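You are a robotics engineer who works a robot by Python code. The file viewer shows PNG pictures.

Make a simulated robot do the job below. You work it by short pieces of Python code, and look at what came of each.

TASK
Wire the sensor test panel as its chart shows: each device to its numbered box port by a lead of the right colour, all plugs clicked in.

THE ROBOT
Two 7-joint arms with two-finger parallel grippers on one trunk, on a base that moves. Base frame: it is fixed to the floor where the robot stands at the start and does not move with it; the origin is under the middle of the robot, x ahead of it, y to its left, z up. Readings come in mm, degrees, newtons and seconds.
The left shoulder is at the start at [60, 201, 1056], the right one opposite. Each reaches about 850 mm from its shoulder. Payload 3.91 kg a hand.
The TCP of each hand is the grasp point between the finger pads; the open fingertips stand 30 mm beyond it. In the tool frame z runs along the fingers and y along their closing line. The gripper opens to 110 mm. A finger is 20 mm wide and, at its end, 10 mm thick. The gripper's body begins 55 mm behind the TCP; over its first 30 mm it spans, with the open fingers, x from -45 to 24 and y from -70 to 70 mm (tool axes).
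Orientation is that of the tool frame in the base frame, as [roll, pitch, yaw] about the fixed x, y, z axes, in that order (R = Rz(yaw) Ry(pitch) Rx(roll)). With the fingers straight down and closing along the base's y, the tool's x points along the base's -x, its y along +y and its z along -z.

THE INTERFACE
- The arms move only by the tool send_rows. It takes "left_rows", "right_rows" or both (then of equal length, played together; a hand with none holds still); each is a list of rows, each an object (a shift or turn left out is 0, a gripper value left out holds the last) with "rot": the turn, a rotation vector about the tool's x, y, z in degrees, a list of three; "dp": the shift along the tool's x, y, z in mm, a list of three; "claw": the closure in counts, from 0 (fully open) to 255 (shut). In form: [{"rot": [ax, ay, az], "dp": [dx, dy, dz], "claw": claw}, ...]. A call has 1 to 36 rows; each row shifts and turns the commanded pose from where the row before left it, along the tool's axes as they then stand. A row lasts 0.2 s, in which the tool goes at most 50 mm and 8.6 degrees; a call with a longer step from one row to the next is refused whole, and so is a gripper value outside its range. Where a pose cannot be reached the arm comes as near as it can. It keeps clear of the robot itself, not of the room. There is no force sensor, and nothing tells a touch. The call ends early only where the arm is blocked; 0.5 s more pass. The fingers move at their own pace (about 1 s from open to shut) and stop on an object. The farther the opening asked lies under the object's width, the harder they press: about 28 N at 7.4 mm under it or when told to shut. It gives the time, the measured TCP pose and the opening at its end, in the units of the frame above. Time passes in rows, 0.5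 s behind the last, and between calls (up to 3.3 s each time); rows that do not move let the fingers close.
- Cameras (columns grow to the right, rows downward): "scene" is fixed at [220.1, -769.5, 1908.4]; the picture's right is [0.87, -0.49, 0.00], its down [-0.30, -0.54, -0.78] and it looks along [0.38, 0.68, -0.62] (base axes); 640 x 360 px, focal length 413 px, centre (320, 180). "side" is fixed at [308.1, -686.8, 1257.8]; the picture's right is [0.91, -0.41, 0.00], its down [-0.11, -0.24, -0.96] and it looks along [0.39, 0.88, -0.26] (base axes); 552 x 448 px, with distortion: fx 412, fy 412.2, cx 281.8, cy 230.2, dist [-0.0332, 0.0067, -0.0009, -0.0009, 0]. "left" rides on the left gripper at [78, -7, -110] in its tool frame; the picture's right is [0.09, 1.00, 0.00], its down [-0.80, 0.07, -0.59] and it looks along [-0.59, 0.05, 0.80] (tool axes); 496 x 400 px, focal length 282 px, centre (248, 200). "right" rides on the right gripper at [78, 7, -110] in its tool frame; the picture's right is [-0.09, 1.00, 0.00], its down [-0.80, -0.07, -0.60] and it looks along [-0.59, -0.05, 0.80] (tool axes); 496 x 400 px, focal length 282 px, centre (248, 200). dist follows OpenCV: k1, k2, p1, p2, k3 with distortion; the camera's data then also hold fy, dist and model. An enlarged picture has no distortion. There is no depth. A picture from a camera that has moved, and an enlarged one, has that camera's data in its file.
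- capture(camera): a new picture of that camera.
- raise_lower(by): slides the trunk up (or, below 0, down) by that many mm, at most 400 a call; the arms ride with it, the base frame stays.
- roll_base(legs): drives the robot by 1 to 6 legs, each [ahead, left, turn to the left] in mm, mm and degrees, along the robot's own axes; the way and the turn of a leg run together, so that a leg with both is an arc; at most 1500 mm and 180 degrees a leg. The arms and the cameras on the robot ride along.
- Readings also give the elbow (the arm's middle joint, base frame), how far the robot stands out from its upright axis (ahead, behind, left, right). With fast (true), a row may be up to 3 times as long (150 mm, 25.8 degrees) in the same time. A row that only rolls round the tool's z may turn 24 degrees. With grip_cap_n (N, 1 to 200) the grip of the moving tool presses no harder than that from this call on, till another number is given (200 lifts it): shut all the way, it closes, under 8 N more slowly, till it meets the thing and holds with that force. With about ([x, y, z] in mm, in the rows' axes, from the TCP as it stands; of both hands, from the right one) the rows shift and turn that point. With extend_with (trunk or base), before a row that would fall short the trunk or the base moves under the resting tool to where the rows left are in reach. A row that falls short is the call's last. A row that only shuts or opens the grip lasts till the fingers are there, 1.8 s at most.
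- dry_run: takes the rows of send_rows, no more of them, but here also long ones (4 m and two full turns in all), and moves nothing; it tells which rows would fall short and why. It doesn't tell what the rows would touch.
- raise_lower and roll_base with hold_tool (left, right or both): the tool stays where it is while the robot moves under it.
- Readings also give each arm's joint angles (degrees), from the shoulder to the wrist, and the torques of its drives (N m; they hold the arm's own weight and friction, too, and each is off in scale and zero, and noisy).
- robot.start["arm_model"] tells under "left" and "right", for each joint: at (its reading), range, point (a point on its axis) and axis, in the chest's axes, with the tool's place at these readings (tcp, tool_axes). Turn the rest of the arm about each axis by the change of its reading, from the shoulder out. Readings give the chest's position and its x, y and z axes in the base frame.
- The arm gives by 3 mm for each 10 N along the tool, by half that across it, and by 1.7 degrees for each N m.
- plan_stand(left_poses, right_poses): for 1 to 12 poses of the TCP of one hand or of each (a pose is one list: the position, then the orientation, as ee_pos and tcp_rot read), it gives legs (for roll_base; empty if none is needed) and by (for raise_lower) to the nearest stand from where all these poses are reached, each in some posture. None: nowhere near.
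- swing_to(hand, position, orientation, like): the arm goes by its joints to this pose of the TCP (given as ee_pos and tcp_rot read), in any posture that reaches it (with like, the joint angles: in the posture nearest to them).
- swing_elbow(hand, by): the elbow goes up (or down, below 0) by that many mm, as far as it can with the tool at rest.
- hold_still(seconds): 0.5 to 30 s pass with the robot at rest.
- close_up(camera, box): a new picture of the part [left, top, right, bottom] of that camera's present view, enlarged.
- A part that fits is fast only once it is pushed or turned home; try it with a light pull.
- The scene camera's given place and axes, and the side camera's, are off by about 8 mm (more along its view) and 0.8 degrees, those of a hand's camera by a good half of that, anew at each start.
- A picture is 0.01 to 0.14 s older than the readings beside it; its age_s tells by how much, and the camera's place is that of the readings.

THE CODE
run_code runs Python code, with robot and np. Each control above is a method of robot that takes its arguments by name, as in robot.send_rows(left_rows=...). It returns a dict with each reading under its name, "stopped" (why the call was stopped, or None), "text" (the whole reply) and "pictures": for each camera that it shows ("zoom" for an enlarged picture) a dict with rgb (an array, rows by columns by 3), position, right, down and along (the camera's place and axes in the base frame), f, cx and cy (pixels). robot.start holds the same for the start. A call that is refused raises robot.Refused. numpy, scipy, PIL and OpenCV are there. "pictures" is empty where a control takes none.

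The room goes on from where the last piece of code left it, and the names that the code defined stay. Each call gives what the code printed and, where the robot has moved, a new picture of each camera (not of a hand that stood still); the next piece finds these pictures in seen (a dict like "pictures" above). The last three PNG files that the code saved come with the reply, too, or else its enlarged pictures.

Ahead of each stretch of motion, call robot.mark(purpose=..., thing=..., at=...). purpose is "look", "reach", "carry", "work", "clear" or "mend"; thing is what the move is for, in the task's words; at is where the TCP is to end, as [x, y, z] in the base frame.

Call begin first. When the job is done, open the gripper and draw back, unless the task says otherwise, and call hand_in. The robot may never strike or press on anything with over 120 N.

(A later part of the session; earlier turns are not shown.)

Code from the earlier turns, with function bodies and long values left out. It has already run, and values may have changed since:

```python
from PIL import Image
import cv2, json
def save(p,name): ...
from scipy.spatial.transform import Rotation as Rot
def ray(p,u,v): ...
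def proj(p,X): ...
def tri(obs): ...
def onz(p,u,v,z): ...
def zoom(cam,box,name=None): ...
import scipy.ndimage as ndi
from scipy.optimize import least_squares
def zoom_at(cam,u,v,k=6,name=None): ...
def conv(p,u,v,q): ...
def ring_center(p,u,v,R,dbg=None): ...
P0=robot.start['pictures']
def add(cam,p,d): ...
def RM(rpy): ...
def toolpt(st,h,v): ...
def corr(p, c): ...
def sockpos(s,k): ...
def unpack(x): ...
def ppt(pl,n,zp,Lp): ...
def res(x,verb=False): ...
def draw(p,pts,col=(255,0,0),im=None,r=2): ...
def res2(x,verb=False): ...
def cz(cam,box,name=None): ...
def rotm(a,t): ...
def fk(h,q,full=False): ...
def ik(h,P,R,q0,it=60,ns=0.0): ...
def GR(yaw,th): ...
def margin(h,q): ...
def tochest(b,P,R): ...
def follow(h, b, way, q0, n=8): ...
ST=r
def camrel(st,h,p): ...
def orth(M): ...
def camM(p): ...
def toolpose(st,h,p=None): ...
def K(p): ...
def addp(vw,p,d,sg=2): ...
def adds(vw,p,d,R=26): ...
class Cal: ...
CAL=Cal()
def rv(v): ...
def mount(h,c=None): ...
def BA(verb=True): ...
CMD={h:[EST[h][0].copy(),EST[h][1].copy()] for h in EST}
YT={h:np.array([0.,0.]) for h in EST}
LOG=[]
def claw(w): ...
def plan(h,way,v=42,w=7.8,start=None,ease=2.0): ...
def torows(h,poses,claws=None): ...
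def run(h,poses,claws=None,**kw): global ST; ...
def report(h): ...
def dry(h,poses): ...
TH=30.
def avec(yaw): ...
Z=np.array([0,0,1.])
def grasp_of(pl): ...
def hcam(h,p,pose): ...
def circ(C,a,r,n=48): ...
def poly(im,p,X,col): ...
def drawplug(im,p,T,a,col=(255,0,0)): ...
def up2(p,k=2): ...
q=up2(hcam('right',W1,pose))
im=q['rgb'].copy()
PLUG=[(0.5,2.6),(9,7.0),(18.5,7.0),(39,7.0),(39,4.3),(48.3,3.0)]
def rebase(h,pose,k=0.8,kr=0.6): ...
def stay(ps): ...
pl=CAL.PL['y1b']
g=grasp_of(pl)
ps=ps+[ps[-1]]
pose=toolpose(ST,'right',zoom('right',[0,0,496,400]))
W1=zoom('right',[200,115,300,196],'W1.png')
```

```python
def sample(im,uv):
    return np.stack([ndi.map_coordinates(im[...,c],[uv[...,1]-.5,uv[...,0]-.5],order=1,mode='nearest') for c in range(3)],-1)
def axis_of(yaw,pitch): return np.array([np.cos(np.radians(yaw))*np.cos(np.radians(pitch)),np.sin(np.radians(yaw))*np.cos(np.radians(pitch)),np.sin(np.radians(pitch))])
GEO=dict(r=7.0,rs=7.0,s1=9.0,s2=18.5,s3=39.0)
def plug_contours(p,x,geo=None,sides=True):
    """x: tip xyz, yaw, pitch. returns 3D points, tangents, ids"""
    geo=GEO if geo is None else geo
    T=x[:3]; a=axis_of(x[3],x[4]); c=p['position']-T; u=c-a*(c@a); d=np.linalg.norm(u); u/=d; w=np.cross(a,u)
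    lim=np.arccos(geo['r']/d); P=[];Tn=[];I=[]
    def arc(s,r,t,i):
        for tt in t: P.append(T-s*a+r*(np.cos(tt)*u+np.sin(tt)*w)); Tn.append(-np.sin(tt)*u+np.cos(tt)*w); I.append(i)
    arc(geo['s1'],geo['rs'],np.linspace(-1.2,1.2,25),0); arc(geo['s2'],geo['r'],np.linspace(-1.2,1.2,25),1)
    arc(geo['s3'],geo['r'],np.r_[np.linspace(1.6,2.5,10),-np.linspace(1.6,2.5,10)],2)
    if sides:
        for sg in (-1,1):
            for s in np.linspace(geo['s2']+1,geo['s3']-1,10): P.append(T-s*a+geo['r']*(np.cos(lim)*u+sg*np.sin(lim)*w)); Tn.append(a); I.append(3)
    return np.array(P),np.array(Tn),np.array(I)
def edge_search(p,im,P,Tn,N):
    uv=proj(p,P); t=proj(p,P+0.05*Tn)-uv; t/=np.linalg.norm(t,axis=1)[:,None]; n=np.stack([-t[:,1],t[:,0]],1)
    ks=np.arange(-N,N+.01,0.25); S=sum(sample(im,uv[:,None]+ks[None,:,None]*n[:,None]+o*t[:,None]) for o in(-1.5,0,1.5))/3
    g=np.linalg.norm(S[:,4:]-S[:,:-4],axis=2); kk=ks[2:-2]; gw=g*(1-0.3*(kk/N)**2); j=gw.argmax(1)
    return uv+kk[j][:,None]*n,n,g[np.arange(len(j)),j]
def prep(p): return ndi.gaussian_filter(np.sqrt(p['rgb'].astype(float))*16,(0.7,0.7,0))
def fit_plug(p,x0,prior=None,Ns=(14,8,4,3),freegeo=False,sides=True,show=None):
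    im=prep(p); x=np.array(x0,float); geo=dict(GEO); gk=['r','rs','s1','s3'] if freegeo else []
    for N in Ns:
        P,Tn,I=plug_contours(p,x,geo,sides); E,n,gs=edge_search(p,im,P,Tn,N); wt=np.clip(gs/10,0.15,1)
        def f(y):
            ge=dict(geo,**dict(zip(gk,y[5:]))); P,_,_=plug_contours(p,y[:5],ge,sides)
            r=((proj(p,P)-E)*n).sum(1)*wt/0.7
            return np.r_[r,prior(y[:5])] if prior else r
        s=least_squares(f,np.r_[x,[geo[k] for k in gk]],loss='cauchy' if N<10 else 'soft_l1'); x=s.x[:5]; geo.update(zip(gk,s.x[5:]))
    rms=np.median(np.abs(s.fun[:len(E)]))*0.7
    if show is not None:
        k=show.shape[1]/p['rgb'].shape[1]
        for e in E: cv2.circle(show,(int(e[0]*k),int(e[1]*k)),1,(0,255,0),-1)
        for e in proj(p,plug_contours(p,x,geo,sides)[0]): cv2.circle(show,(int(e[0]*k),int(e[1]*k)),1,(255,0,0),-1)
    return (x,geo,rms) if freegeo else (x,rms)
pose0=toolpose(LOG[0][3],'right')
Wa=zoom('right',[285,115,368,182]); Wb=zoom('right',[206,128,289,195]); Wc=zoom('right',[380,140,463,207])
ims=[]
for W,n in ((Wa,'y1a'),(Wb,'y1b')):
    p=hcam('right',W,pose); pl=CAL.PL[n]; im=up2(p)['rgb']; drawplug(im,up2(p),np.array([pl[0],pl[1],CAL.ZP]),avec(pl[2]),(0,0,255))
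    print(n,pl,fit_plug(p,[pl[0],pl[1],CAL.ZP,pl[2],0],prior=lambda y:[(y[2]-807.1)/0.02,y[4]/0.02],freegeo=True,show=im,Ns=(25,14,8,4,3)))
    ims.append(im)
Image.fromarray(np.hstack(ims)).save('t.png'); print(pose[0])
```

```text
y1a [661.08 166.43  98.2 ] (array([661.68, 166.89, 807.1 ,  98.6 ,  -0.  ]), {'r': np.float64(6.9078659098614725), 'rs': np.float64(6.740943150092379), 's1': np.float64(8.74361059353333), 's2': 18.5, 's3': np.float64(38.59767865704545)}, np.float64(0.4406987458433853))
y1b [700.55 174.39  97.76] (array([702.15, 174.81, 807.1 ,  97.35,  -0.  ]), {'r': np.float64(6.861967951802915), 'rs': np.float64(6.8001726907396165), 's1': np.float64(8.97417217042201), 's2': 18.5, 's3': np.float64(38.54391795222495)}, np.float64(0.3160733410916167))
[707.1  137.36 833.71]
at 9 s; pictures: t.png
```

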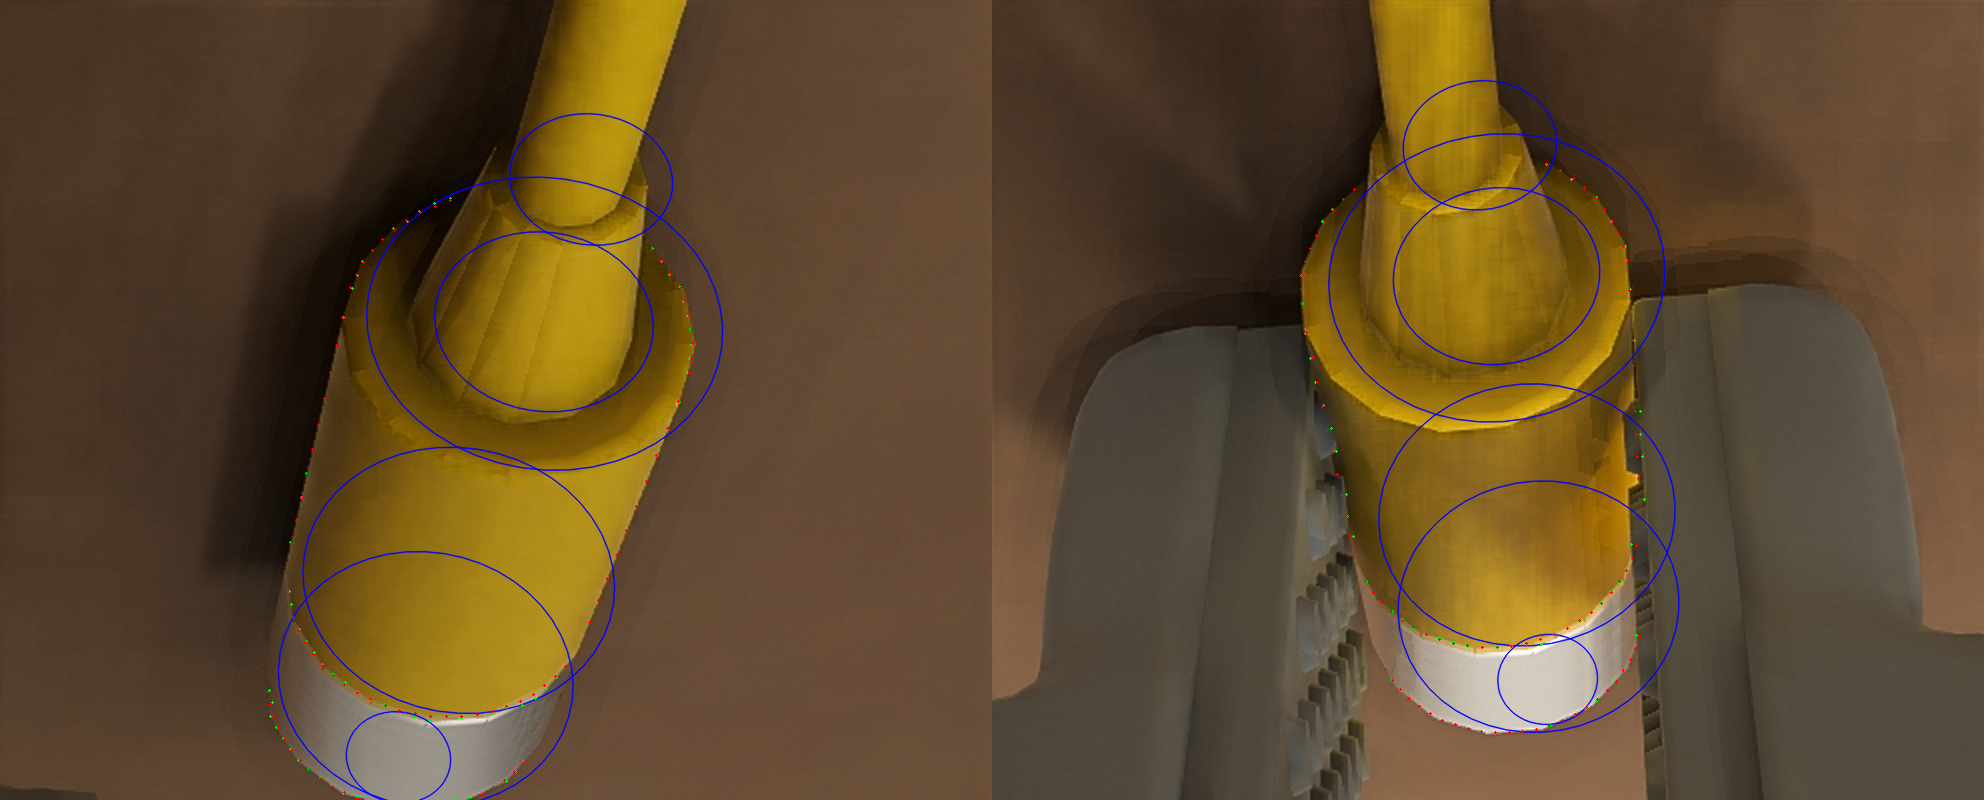

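```python
GEO.update(r=6.88,rs=6.78,s1=8.9,s3=38.55)
rebase('right',pose,1.0)
def inhand(pose,x): return pose[1].T@(x[:3]-pose[0]), pose[1].T@axis_of(x[3],x[4])
IH={'right':inhand(pose,np.array([702.15,174.81,807.1,97.35,0]))}; print(IH)
def normal(): return avec(CAL.SP[2])
def tcp_for(h,tip,n=None):
    n=normal() if n is None else n
    t,a=IH[h]; s=least_squares(lambda y:GR(*y)@a-n,[0,TH]); y=s.x
    return tip-GR(*y)@t,y[0],y[1]
S=sockpos(CAL.SP,6); P,yw,tl=tcp_for('right',S-14*normal()); print(S,P,yw,tl)
c=CMD['right'][0]
ps=plan('right',[(c+[3,12,40],95,TH),(np.array([790,235,915]),40,TH),(P-30*normal()+[0,0,2],yw+3,tl),(P,yw,tl)],v=30,w=6.5,ease=3)
print(len(ps),dry('right',ps))
robot.mark(purpose='carry',thing='first yellow lead, plug to port 6',at=[float(a) for a in P])
r=run('right',ps)
```

```text
{'right': (array([-19.32,  -0.3 ,  41.98]), array([-0.86, -0.01,  0.5 ]))}
[943.16 259.32 875.28] [891.38 259.75 901.88] 0.020456097454555813 30.13341161919021
20 every row is in reach
right t 13.8 cmd [891.38 259.75 901.88] [ 0.02 30.13] meas-cmd [ 0.94 -0.43  1.64] [ 0.07 -0.07  0.15] gap 12.8 
   q [-47.5, 73.0, -59.0, 75.7, 49.8, 31.8, -13.7] tq [-5.75, -17.54, -3.8, -4.31, 0.12, -0.63, 0.01] chest z 1056.3
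at 14 s; pictures: scene, right, side
```

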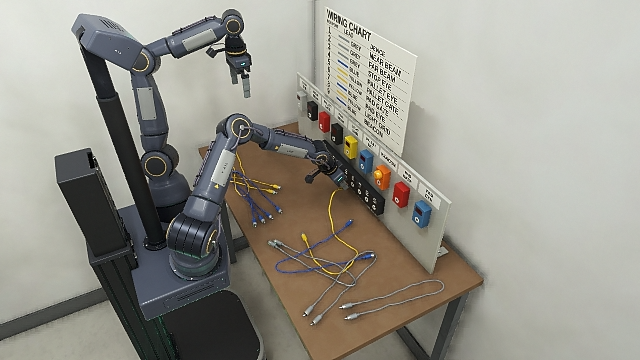

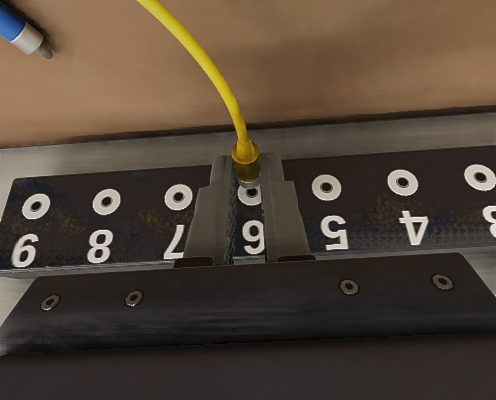

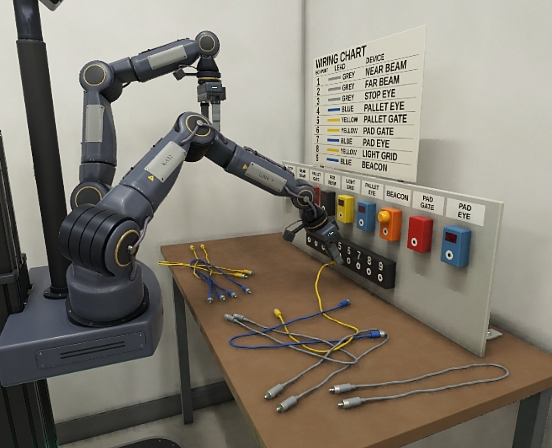

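```python
RING=[9.5]
def ring_pts(k,r,n=36):
    S=sockpos(CAL.SP,k); t=np.linspace(0,2*np.pi,n,endpoint=False); e1=np.cross(Z,normal())
    return S+r*(np.outer(np.cos(t),e1)+np.outer(np.sin(t),Z)), -np.outer(np.sin(t),e1)+np.outer(np.cos(t),Z)
def fit_rings(h,pose,keys,freer=False,k=4,Ns=(16,8,4,2.5),show=True,mask=None):
    full=hcam(h,zoom(h,[0,0,496,400]),pose); Ws=[]
    for kk in keys:
        uv=proj(full,sockpos(CAL.SP,kk)); W=zoom_at(h,*uv,k); Ws.append((kk,W,prep(W)))
    d=np.zeros(6); r=RING[0]
    def ps_(d): return (pose[0]+d[3:6],rv(d[:3])@pose[1])
    for N in Ns:
        D=[]
        for kk,W,im in Ws:
            p=hcam(h,W,ps_(d)); P,Tn=ring_pts(kk,r)
            uv=proj(p,P); t=proj(p,P+0.05*Tn)-uv; t/=np.linalg.norm(t,axis=1)[:,None]; n=np.stack([-t[:,1],t[:,0]],1)
            n*=np.sign(((uv-uv.mean(0))*n).sum(1))[:,None]
            ks=np.arange(-N,N+.01,0.25); S=sum(sample(im,uv[:,None]+ks[None,:,None]*n[:,None]+o*t[:,None]) for o in(-1,0,1)).min(2)/3
            g=S[:,:-4]-S[:,4:]; k2=ks[2:-2]; j=(g*(1-0.3*(k2/N)**2)).argmax(1); gs=g[np.arange(len(j)),j]
            ok=(gs>max(2.5,0.45*np.percentile(gs,85)))&(uv[:,0]>5)&(uv[:,0]<491)&(uv[:,1]>5)&(uv[:,1]<395)
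            D.append((uv+k2[j][:,None]*n,n,ok))
        def f(y):
            out=[y[:3]/0.15,y[3:6]/3]
            for (kk,W,im),(E,n,ok) in zip(Ws,D):
                out.append((((proj(hcam(h,W,ps_(y)),ring_pts(kk,y[6] if freer else r)[0])-E)*n).sum(1)/1.5)[ok])
            return np.concatenate(out)
        s=least_squares(f,np.r_[d,r] if freer else d,loss='cauchy',f_scale=max(1,N/4)); d=s.x[:6]
        if freer: r=s.x[6]
    tiles=[]
    for (kk,W,im),(E,n,ok) in zip(Ws,D):
        p=hcam(h,W,ps_(d)); a=W['rgb'].copy(); poly(a,p,ring_pts(kk,r)[0],(255,0,0))
        for e in E[ok]: cv2.circle(a,(int(e[0]),int(e[1])),1,(0,255,0),-1)
        u,v=proj(p,sockpos(CAL.SP,kk)).astype(int); tiles.append(np.pad(a,((100,100),(100,100),(0,0)))[max(v,0):max(v,0)+200,max(u,0):max(u,0)+200])
    print('rings: d',d,'r',round(r,2),'med res px',round(float(np.median(np.abs(s.fun[6:])))*1.5,2),'n',[int(x[2].sum()) for x in D])
    return ps_(d),tiles
def held(h,pose,show=True,sides=True):
    t,a=IH[h]; T=pose[0]+pose[1]@t; A=pose[1]@a
    full=hcam(h,zoom(h,[0,0,496,400]),pose); uv=proj(full,T-27*A); W=zoom_at(h,*uv,5); p=hcam(h,W,pose)
    x0=[*T,np.degrees(np.arctan2(A[1],A[0])),np.degrees(np.arcsin(A[2]))]; im=up2(p)['rgb']
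    x,rms=fit_plug(p,x0,show=im,Ns=(20,12,8,4,3),sides=sides)
    return x,rms,im
pose=toolpose(ST,'right',seen['right'])
pose2,tiles=fit_rings('right',pose,[3,4,5,7,8,9],freer=True)
x,rms,im=held('right',pose2); print(x,rms,inhand(pose2,x),IH['right'],'sock',sockpos(CAL.SP,6),'pose',pose2[0],CMD['right'][0])
Image.fromarray(np.hstack(tiles)).save('t2.png'); Image.fromarray(im).save('t.png')
def fixz(cam,X,k=6):
    uv=proj(corr(P0[cam],CAL.cs[cam]),X); return corr(zoom_at(cam,*uv,k),CAL.cs[cam])
q=up2(fixz('side',x[:3])); im=q['rgb'].copy(); drawplug(im,q,x[:3],axis_of(x[3],x[4])); poly(im,q,ring_pts(7,9.5)[0],(255,0,0)); Image.fromarray(im[250:650,300:800]).resize((1000,800)).save('t3.png')
```

```text
rings: d [ 0.   -0.04  0.12 -1.55 -0.15  0.52] r 9.52 med res px 0.22 n [31, 36, 36, 36, 36, 36]
[928.88 258.97 876.71   0.07  -0.2 ] 0.5260783235283455 (array([-19.41,  -0.06,  42.43]), array([-0.86, -0.  ,  0.51])) (array([-19.32,  -0.3 ,  41.98]), array([-0.86, -0.01,  0.5 ])) sock [943.16 259.32 875.28] pose [890.77 258.81 903.62] [891.38 259.75 901.88]
at 20 s; pictures: t2.png, t.png, t3.png
```

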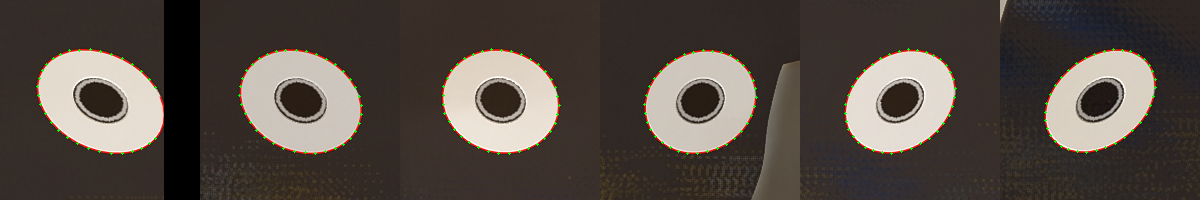

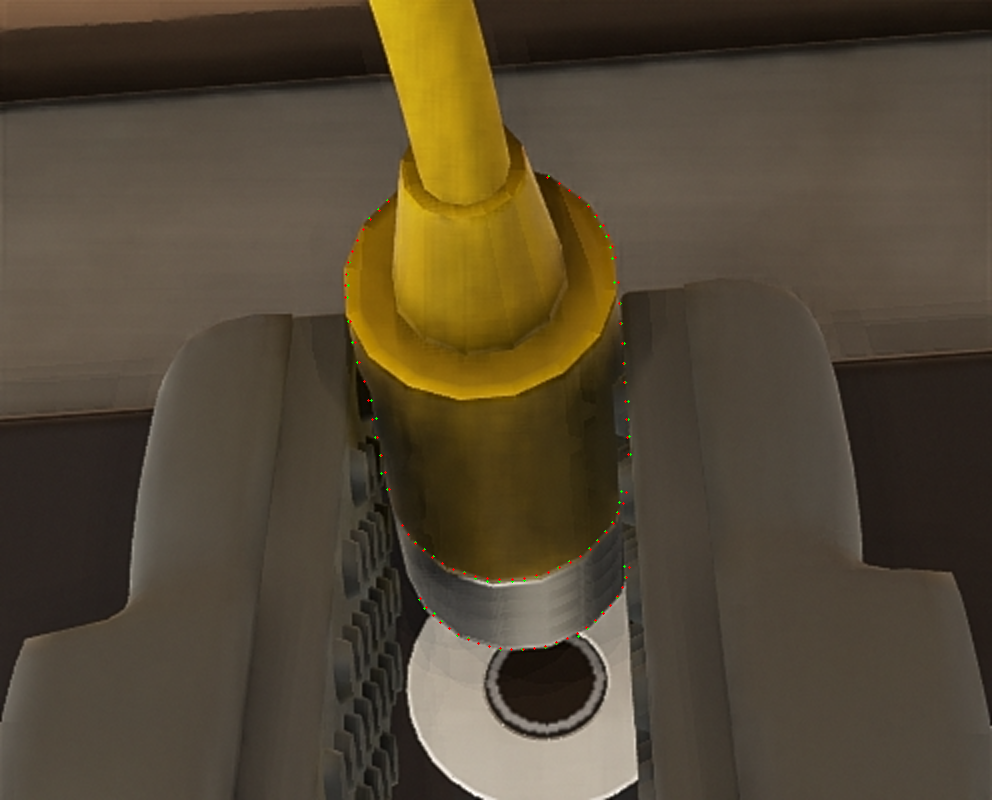

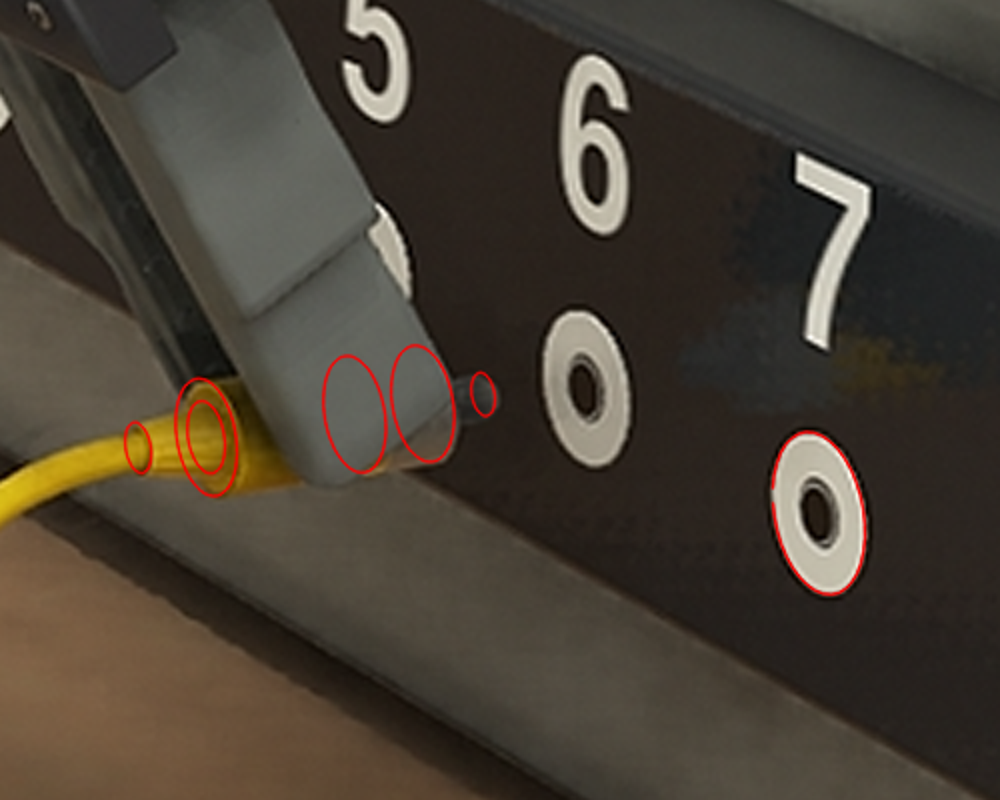

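```python
RING[0]=9.52
def shifts(h,ds):
    P,R=CMD[h]; return [(P+np.array(d,float),R,YT[h].copy(),0) for d in ds]
def insert_rows(h,x,key,over):
    n=normal(); S=sockpos(CAL.SP,key); d=S-x[:3]; ax=d@n; lat=d-ax*n; tot=ax+GEO['s1']+over
    st=[ax*0.3,ax*0.55,ax*0.75]+list(np.linspace(ax*0.75,tot,int(np.ceil((tot-ax*0.75)/3.2))+1)[1:])
    print('axial',round(ax,2),'lateral',lat)
    return shifts(h,[lat*min(1,(i+1)/2)+n*s for i,s in enumerate(st)])
rebase('right',pose2,1.0,0.5)
IH['right']=inhand(pose2,x)
ps=insert_rows('right',x,6,2.0)
robot.mark(purpose='work',thing='press the yellow plug home in port 6',at=[float(a) for a in ps[-1][0]])
r=run('right',ps)
def check(h,key,keys,side=True):
    pose=toolpose(ST,h,zoom(h,[0,0,496,400])); pose2,tiles=fit_rings(h,pose,keys)
    x,rms,im=held(h,pose2); S=sockpos(CAL.SP,key); n=normal(); d=x[:3]-S
    print('tip depth',round(d@n,2),'(seated %.1f)'%GEO['s1'],'lat',d-(d@n)*n,'yaw,pitch',x[3:],'rms',round(rms,2),'\n  inhand',inhand(pose2,x)[0],'was',IH[h][0],'pose-cmd',pose2[0]-CMD[h][0])
    t=np.hstack(tiles); t=cv2.resize(t,(992,int(t.shape[0]*992/t.shape[1]))) if t.shape[1]>992 else np.pad(t,((0,0),(0,992-t.shape[1]),(0,0)))
    out=np.vstack([im,t])
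    if side:
        q=up2(fixz('side',x[:3]),3); s=q['rgb'].copy(); u,v=proj(q,x[:3]-15*n).astype(int); poly(s,q,circ(x[:3]-GEO['s1']*n,n,7),(255,0,0))
        s=s[v-300:v+300,u-300:u+300]; out=np.hstack([out,np.pad(s,((0,out.shape[0]-s.shape[0]),(0,0),(0,0)))])
    Image.fromarray(out).save('t.png'); return pose2,x
pose2,x=check('right',6,[3,4,5,7,8])
```

```text
axial 14.27 lateral [ 0.01  0.5  -1.43]
right t 21.9 cmd [915.94 259.04 902.19] [ 0.02 30.13] meas-cmd [-1.9  0.9 -0.5] [-0.09  0.56 -0.01] gap 12.8 
   q [-44.4, 75.7, -59.8, 68.6, 48.4, 35.5, -10.6] tq [-5.6, -18.15, -4.22, -7.34, 0.53, -2.22, -0.06] chest z 1056.4
rings: d [-0.   -0.03  0.   -1.88  0.39 -0.09] r 9.52 med res px 0.25 n [9, 36, 36, 36, 36]
tip depth 6.22 (seated 8.9) lat [0.   0.03 0.63] yaw,pitch [-0.19  3.77] rms 0.48 
  inhand [-20.21  -0.2   39.8 ] was [-19.41  -0.06  42.43] pose-cmd [-3.79  0.38 -1.64]
at 24 s; pictures: scene, right, side, t.png
```

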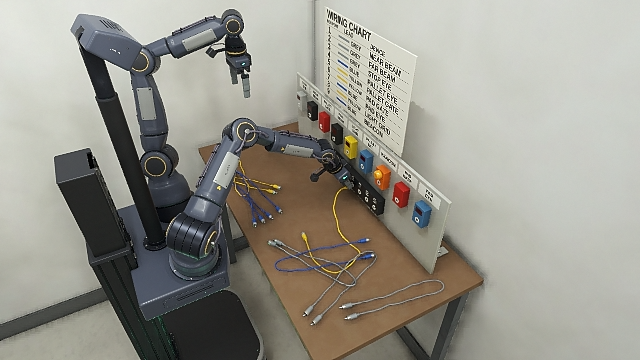

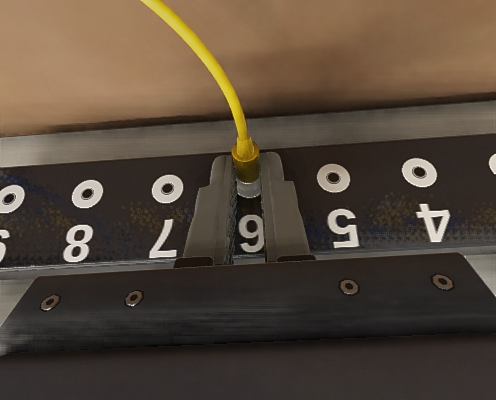

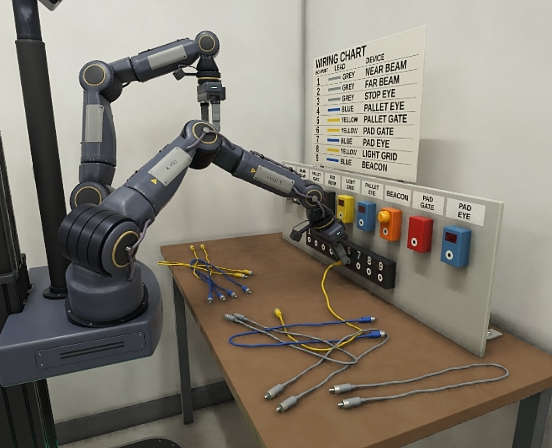

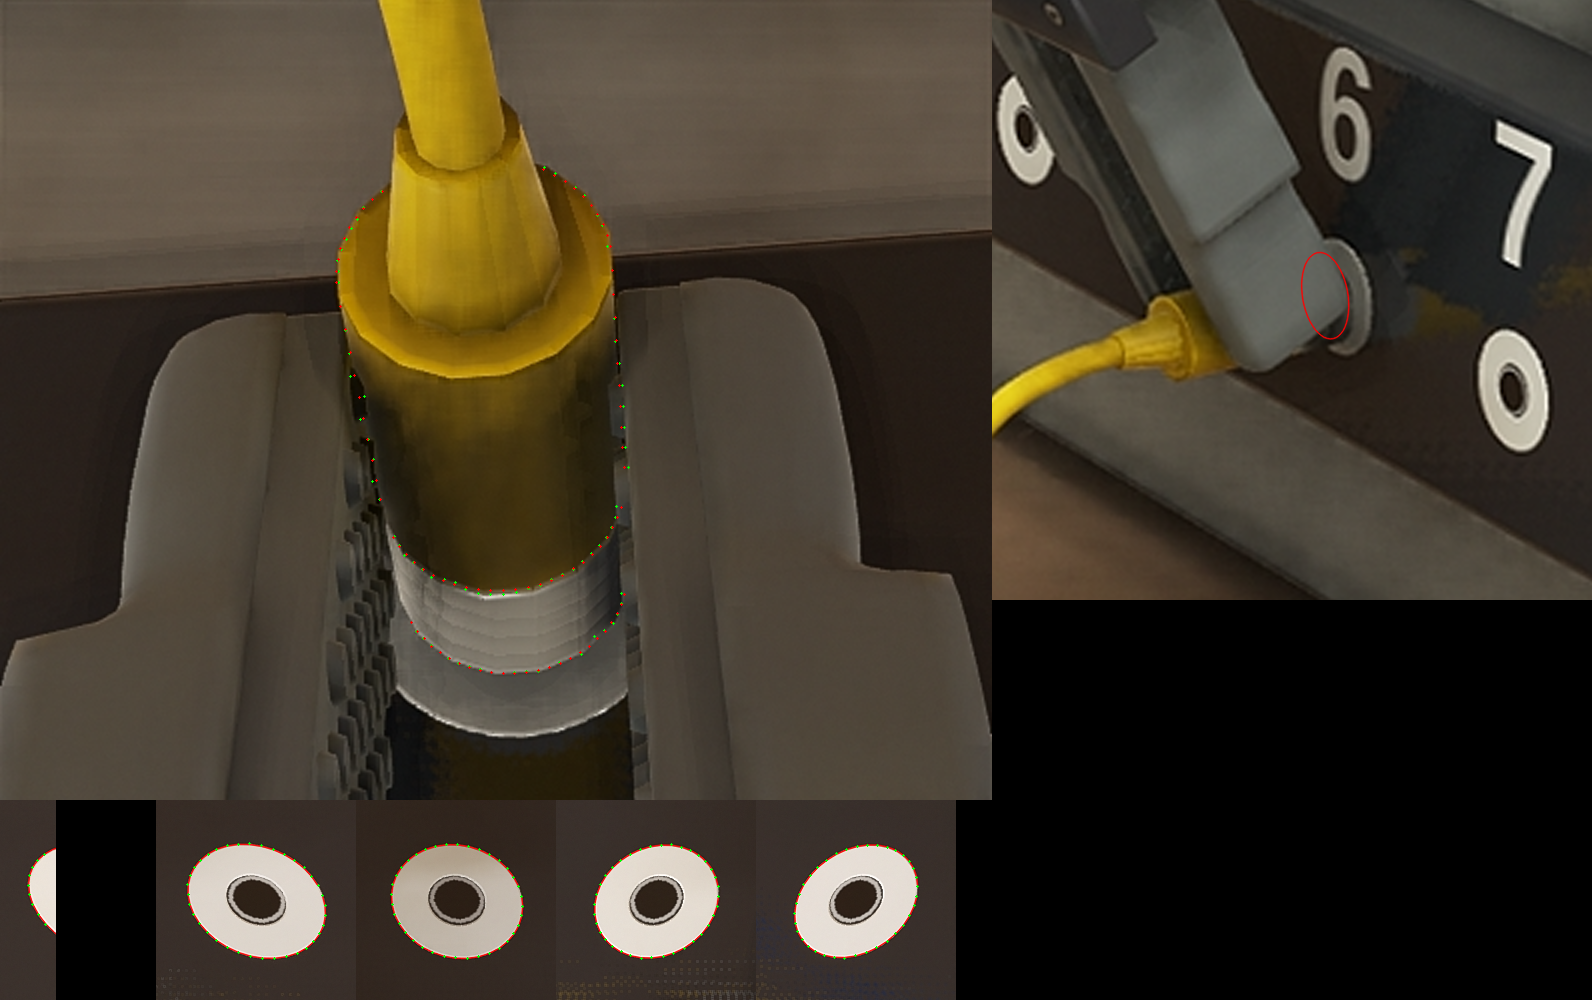

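```python
def jac(st,h):
    q=st[h+'_joint angles']; p,R,pts,axs=fk(h,q,True); tip=p+R@np.array([-10,0,30.])
    return np.cross(axs,tip-pts)/1000
def force(h,ref,st=None):
    st=ST if st is None else st
    dt=np.array(st[h+'_joint torques'])-np.array(ref[h+'_joint torques']); J=jac(st,h); w=1/np.array([1,1,0.6,0.5,0.12,0.12,0.1])
    F=np.linalg.lstsq(np.vstack([J*w[:,None],np.eye(3)/20]),np.r_[dt*w,0,0,0],rcond=None)[0]
    Fx=(J[:,0]*w)@(dt*w)/((J[:,0]*w)@(J[:,0]*w))
    return F,round(float(Fx),1)
REF=LOG[-2][3]
print(jac(ST,'right')); print(force('right',REF))
r=robot.capture(camera='right'); print(r['text'])
```

```text
[[ 0.08 -0.6  -0.22]
 [-0.15  0.03 -0.54]
 [-0.17  0.42 -0.25]
 [-0.27 -0.31 -0.3 ]
 [ 0.02  0.13  0.01]
 [-0.2   0.04 -0.12]
 [-0.   -0.01 -0.  ]]
(array([ 9.41,  1.98, -1.26]), 8.3)
taken
at 24 s; pictures: none, as the robot has not moved
```

```python
n=normal()
ps=shifts('right',[n*0.8+Z*1.3,n*2.2+Z*2.2,n*3.6+Z*2.8,n*5+Z*3.2])
r=run('right',ps)
pose2,x=check('right',6,[4,5,7,8]); print(force('right',REF))
```

```text
right t 24.9 cmd [920.94 258.98 905.39] [ 0.02 30.13] meas-cmd [-4.64  1.09 -3.76] [-0.37  1.35 -0.26] gap 12.9 
   q [-44.0, 76.3, -60.5, 67.0, 47.7, 37.3, -9.3] tq [-6.93, -21.2, -6.38, -10.71, 0.59, -3.77, 0.03] chest z 1056.4
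rings: d [-0.01 -0.04  0.05 -1.21  0.17  0.25] r 9.52 med res px 0.24 n [36, 36, 36, 36]
tip depth 7.7 (seated 8.9) lat [0.   0.04 0.75] yaw,pitch [-0.67  1.89] rms 0.51 
  inhand [-19.7   -0.31  39.93] was [-19.41  -0.06  42.43] pose-cmd [-6.56  0.77 -3.83]
(array([13.46,  1.94,  4.78]), 16.6)
at 25 s; pictures: scene, side, t.png
```

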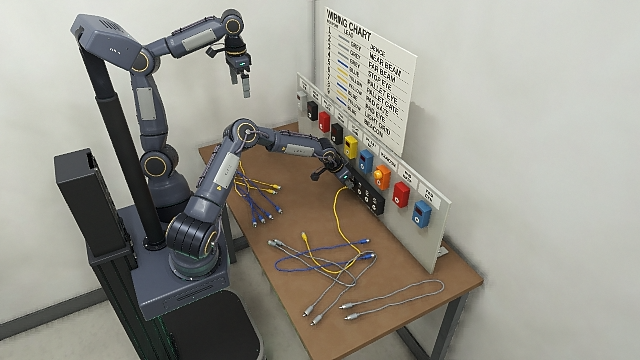

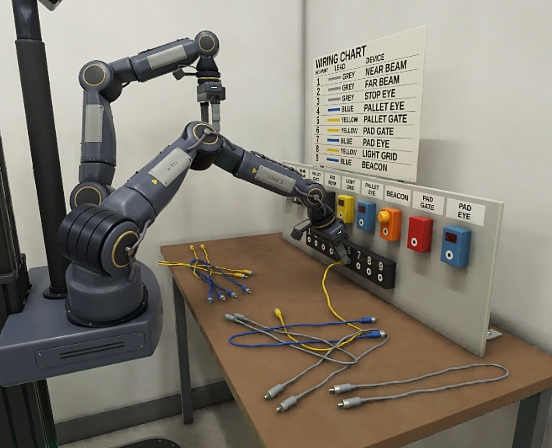

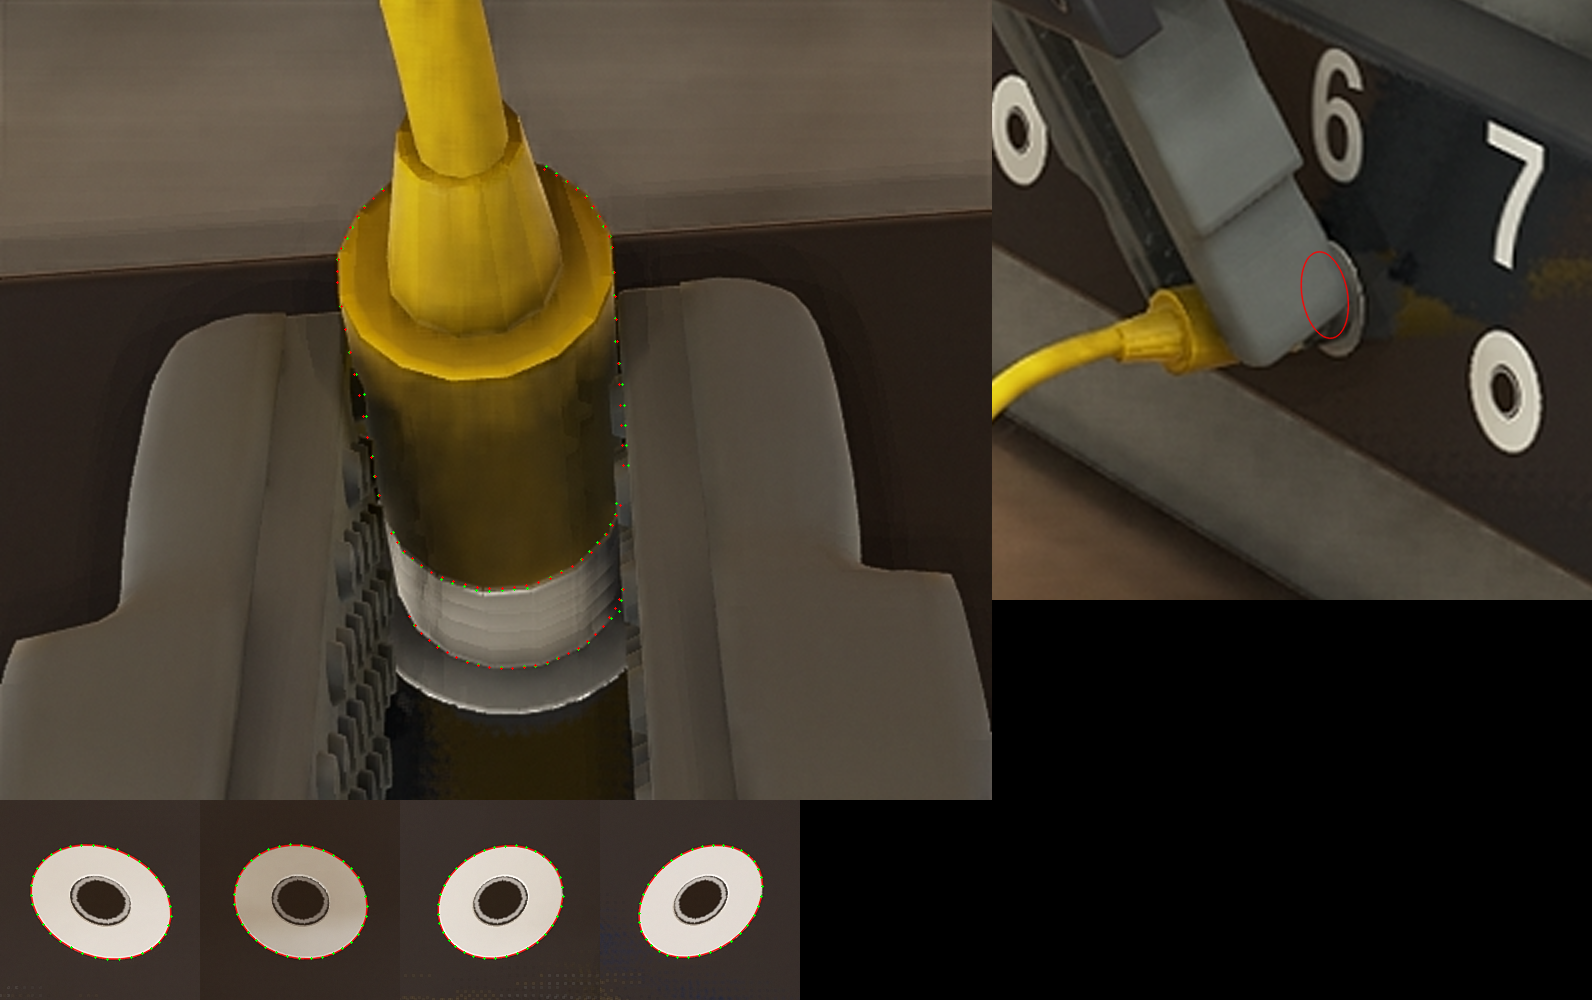

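```python
d=np.array([-9.4,0.8,-5.1])
r=run('right',shifts('right',[d*0.4,d*0.75,d]))
pose2,x=check('right',6,[4,5,7,8]); print(force('right',REF))
```

```text
right t 25.7 cmd [911.54 259.78 900.29] [ 0.02 30.13] meas-cmd [3.41 0.52 0.51] [-0.51 -0.65 -0.32] gap 12.8 
   q [-45.1, 75.7, -59.7, 69.7, 48.4, 33.5, -10.5] tq [-8.12, -15.33, -0.74, -3.27, 0.39, 0.85, -0.06] chest z 1055.7
rings: d [ 0.04 -0.05  0.02 -1.56 -0.06  0.61] r 9.52 med res px 0.23 n [36, 36, 36, 36]
tip depth 7.5 (seated 8.9) lat [0.   0.04 0.8 ] yaw,pitch [-0.79  3.39] rms 0.48 
  inhand [-19.53  -0.33  40.21] was [-19.41  -0.06  42.43] pose-cmd [1.74 0.12 0.31]
(array([-5.42,  3.62, -2.25]), -7.5)
at 26 s; pictures: scene, side, t.png
```

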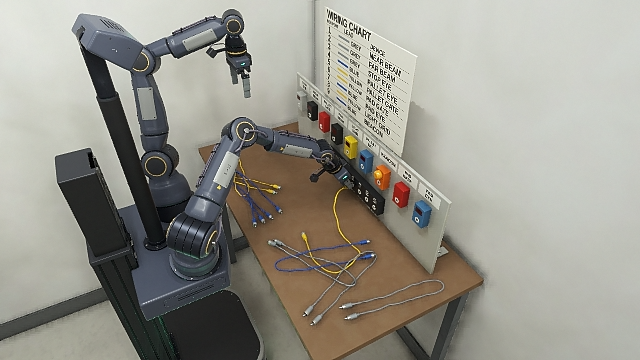

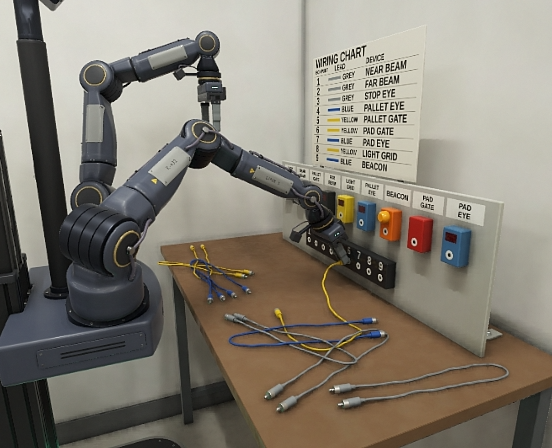

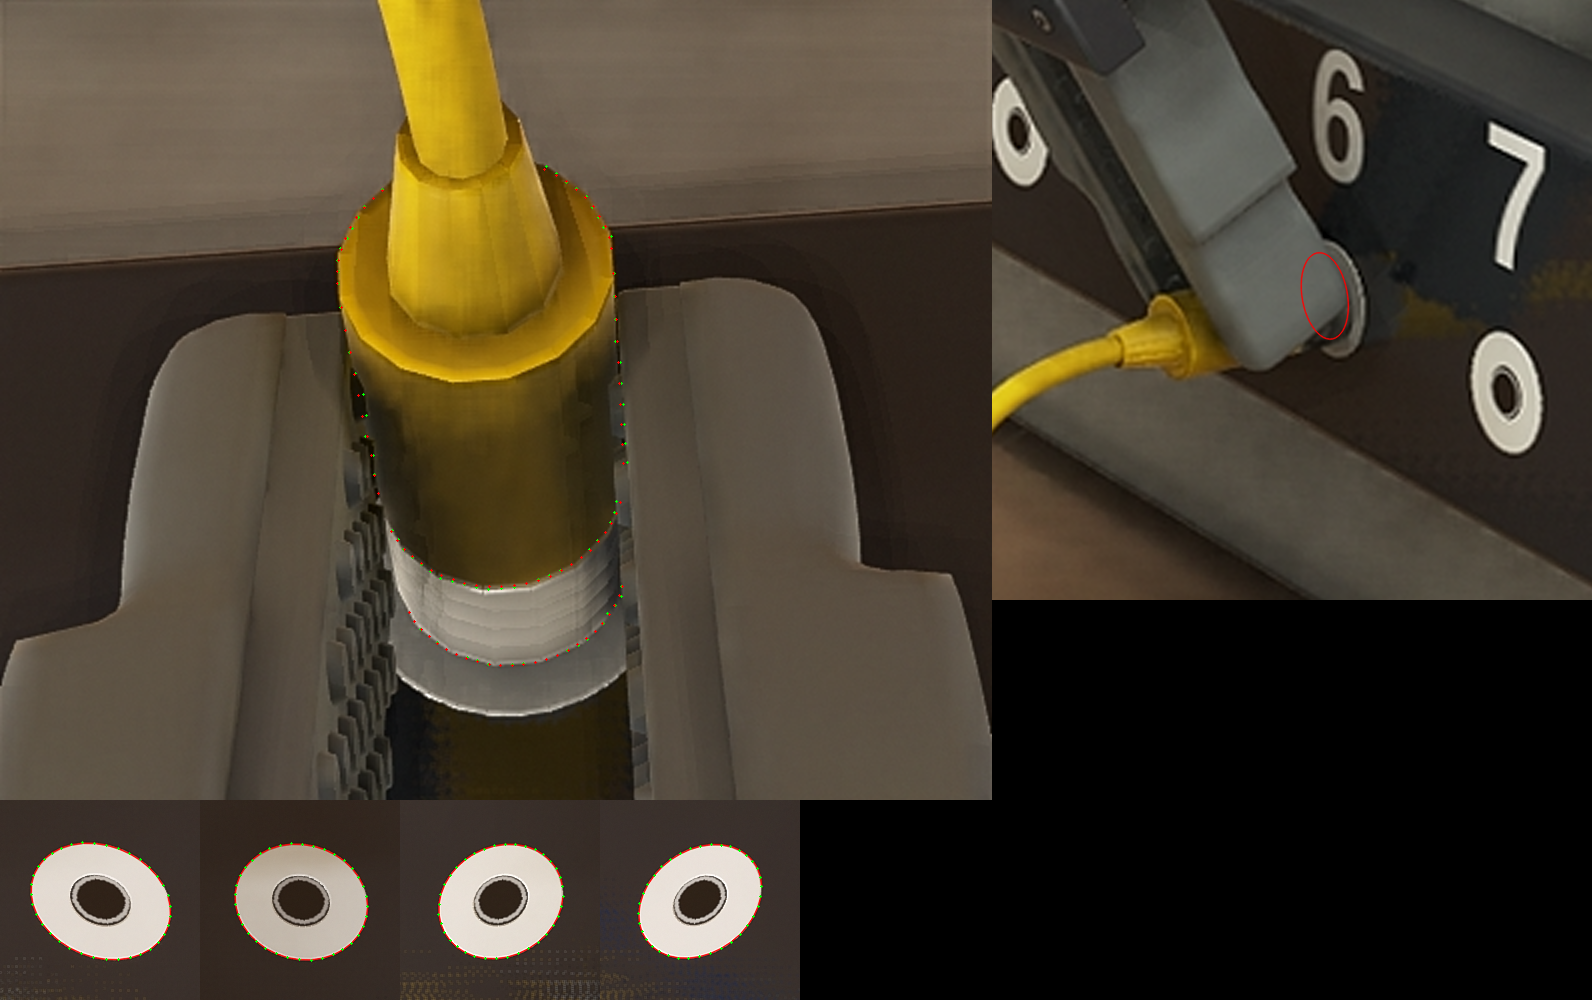

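```python
def release(h,relax,back=(-35,0,45),w=30):
    P,R=CMD[h]; ps=shifts(h,[relax,relax]); cl=[claw(w),claw(w)]
    b=np.array(back,float); ps+=shifts(h,[relax+b*s for s in (0.1,0.35,0.7,1.0)]); cl+=[None]*4
    return run(h,ps,cl)
robot.mark(purpose='clear',thing='yellow plug in port 6',at=[float(a) for a in CMD['right'][0]+[-35,0,45]])
r=release('right',np.array([1.9,0,0.4]))
def seatview(key,h=None,name='t.png'):
    S=sockpos(CAL.SP,key); n=normal(); ims=[]
    for cam in ('side','scene'):
        q=up2(fixz(cam,S),4); s=q['rgb'].copy(); u,v=proj(q,S-15*n).astype(int); ims.append(s[v-250:v+250,u-250:u+250])
    if h:
        pose=toolpose(ST,h,zoom(h,[0,0,496,400])); full=hcam(h,zoom(h,[0,0,496,400]),pose); W=zoom_at(h,*proj(full,S-12*n),6); ims.append(cv2.resize(W['rgb'],(620,500),interpolation=cv2.INTER_CUBIC))
    Image.fromarray(np.hstack(ims)).save(name)
seatview(6,'right')
```

```text
right t 27.5 cmd [878.44 259.78 945.69] [ 0.02 30.13] meas-cmd [-0.06  2.22 -0.23] [-0.27 -0.28 -0.37] gap 31.0 
   q [-52.1, 69.3, -62.4, 78.0, 47.0, 35.2, -11.1] tq [-5.06, -15.7, -4.24, -5.0, -0.07, -0.44, 0.06] chest z 1055.3
at 27 s; pictures: scene, right, side, t.png
```

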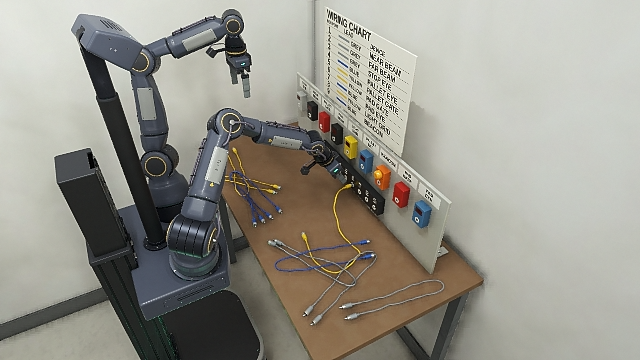

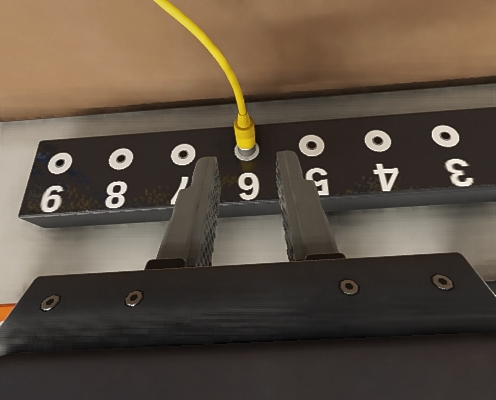

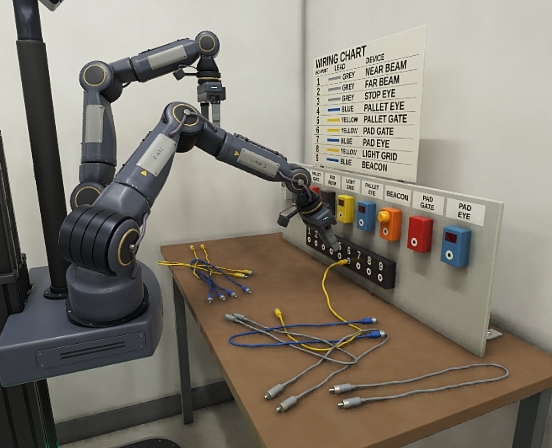

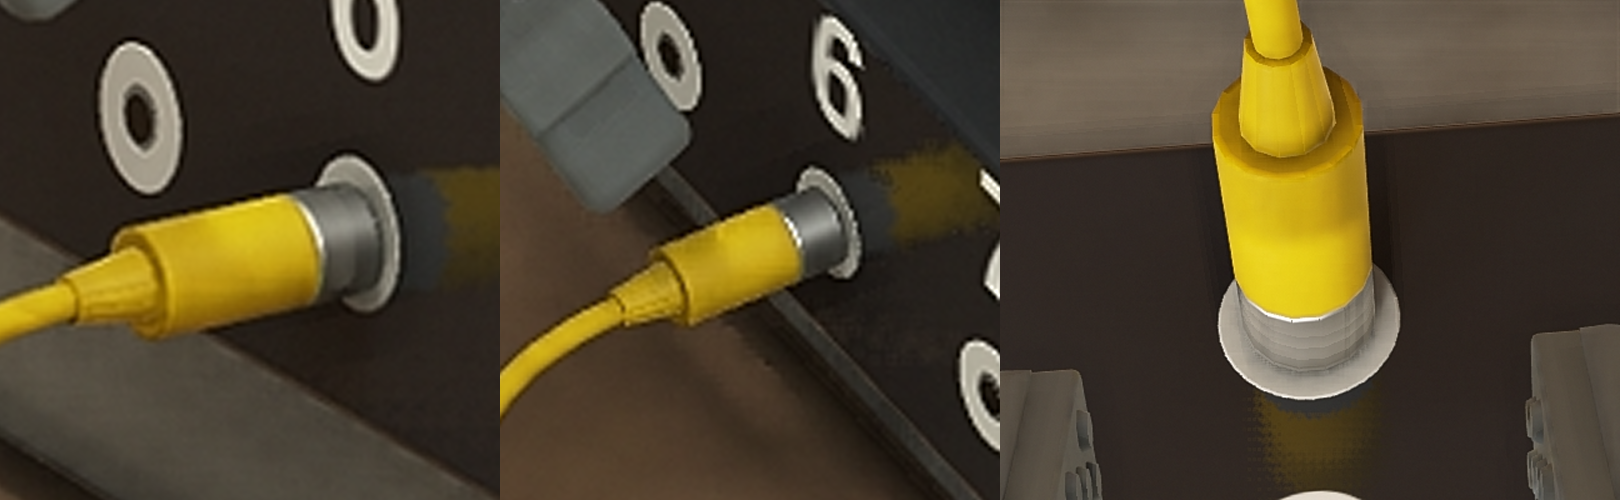

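```python
def seat_depth(h,key,keys):
    pose=toolpose(ST,h,zoom(h,[0,0,496,400])); pose2,tiles=fit_rings(h,pose,keys)
    S=sockpos(CAL.SP,key); n=normal(); full=hcam(h,zoom(h,[0,0,496,400]),pose2); W=zoom_at(h,*proj(full,S-14*n),5); p=hcam(h,W,pose2); im=up2(p)['rgb']
    def prior(y):
        a=axis_of(y[3],y[4]); c=y[:3]-4.5*a-S; l=c-(c@n)*n; return l/0.03
    x,rms=fit_plug(p,[*(S+8.3*n),CAL.SP[2],1],prior=prior,show=im,Ns=(16,10,6,4,3))
    print('socket',key,'depth',round((x[:3]-S)@n,2),'yaw,pitch',x[3:],'rms',round(rms,2)); return x,im
x,im=seat_depth('right',6,[3,4,5,8,9])
q=up2(fixz('side',x[:3]),4); s=q['rgb'].copy(); u,v=proj(q,x[:3]-20*n).astype(int); drawplug(s,q,x[:3],axis_of(x[3],x[4])); poly(s,q,ring_pts(6,9.52)[0],(255,0,0))
Image.fromarray(np.hstack([im,s[v-400:v+400,u-300:u+300]])).save('t.png')
A1=corr(zoom('scene',[260,175,460,335],'A1.png'),CAL.cs['scene']); A2=corr(zoom('side',[215,270,415,420],'A2.png'),CAL.cs['side'])
```

```text
rings: d [ 0.01 -0.09  0.04 -0.46  0.84 -0.02] r 9.52 med res px 0.25 n [36, 36, 36, 36, 36]
socket 6 depth 9.1 yaw,pitch [-0.85  4.09] rms 0.51
at 27 s; pictures: t.png, A1.png, A2.png
```

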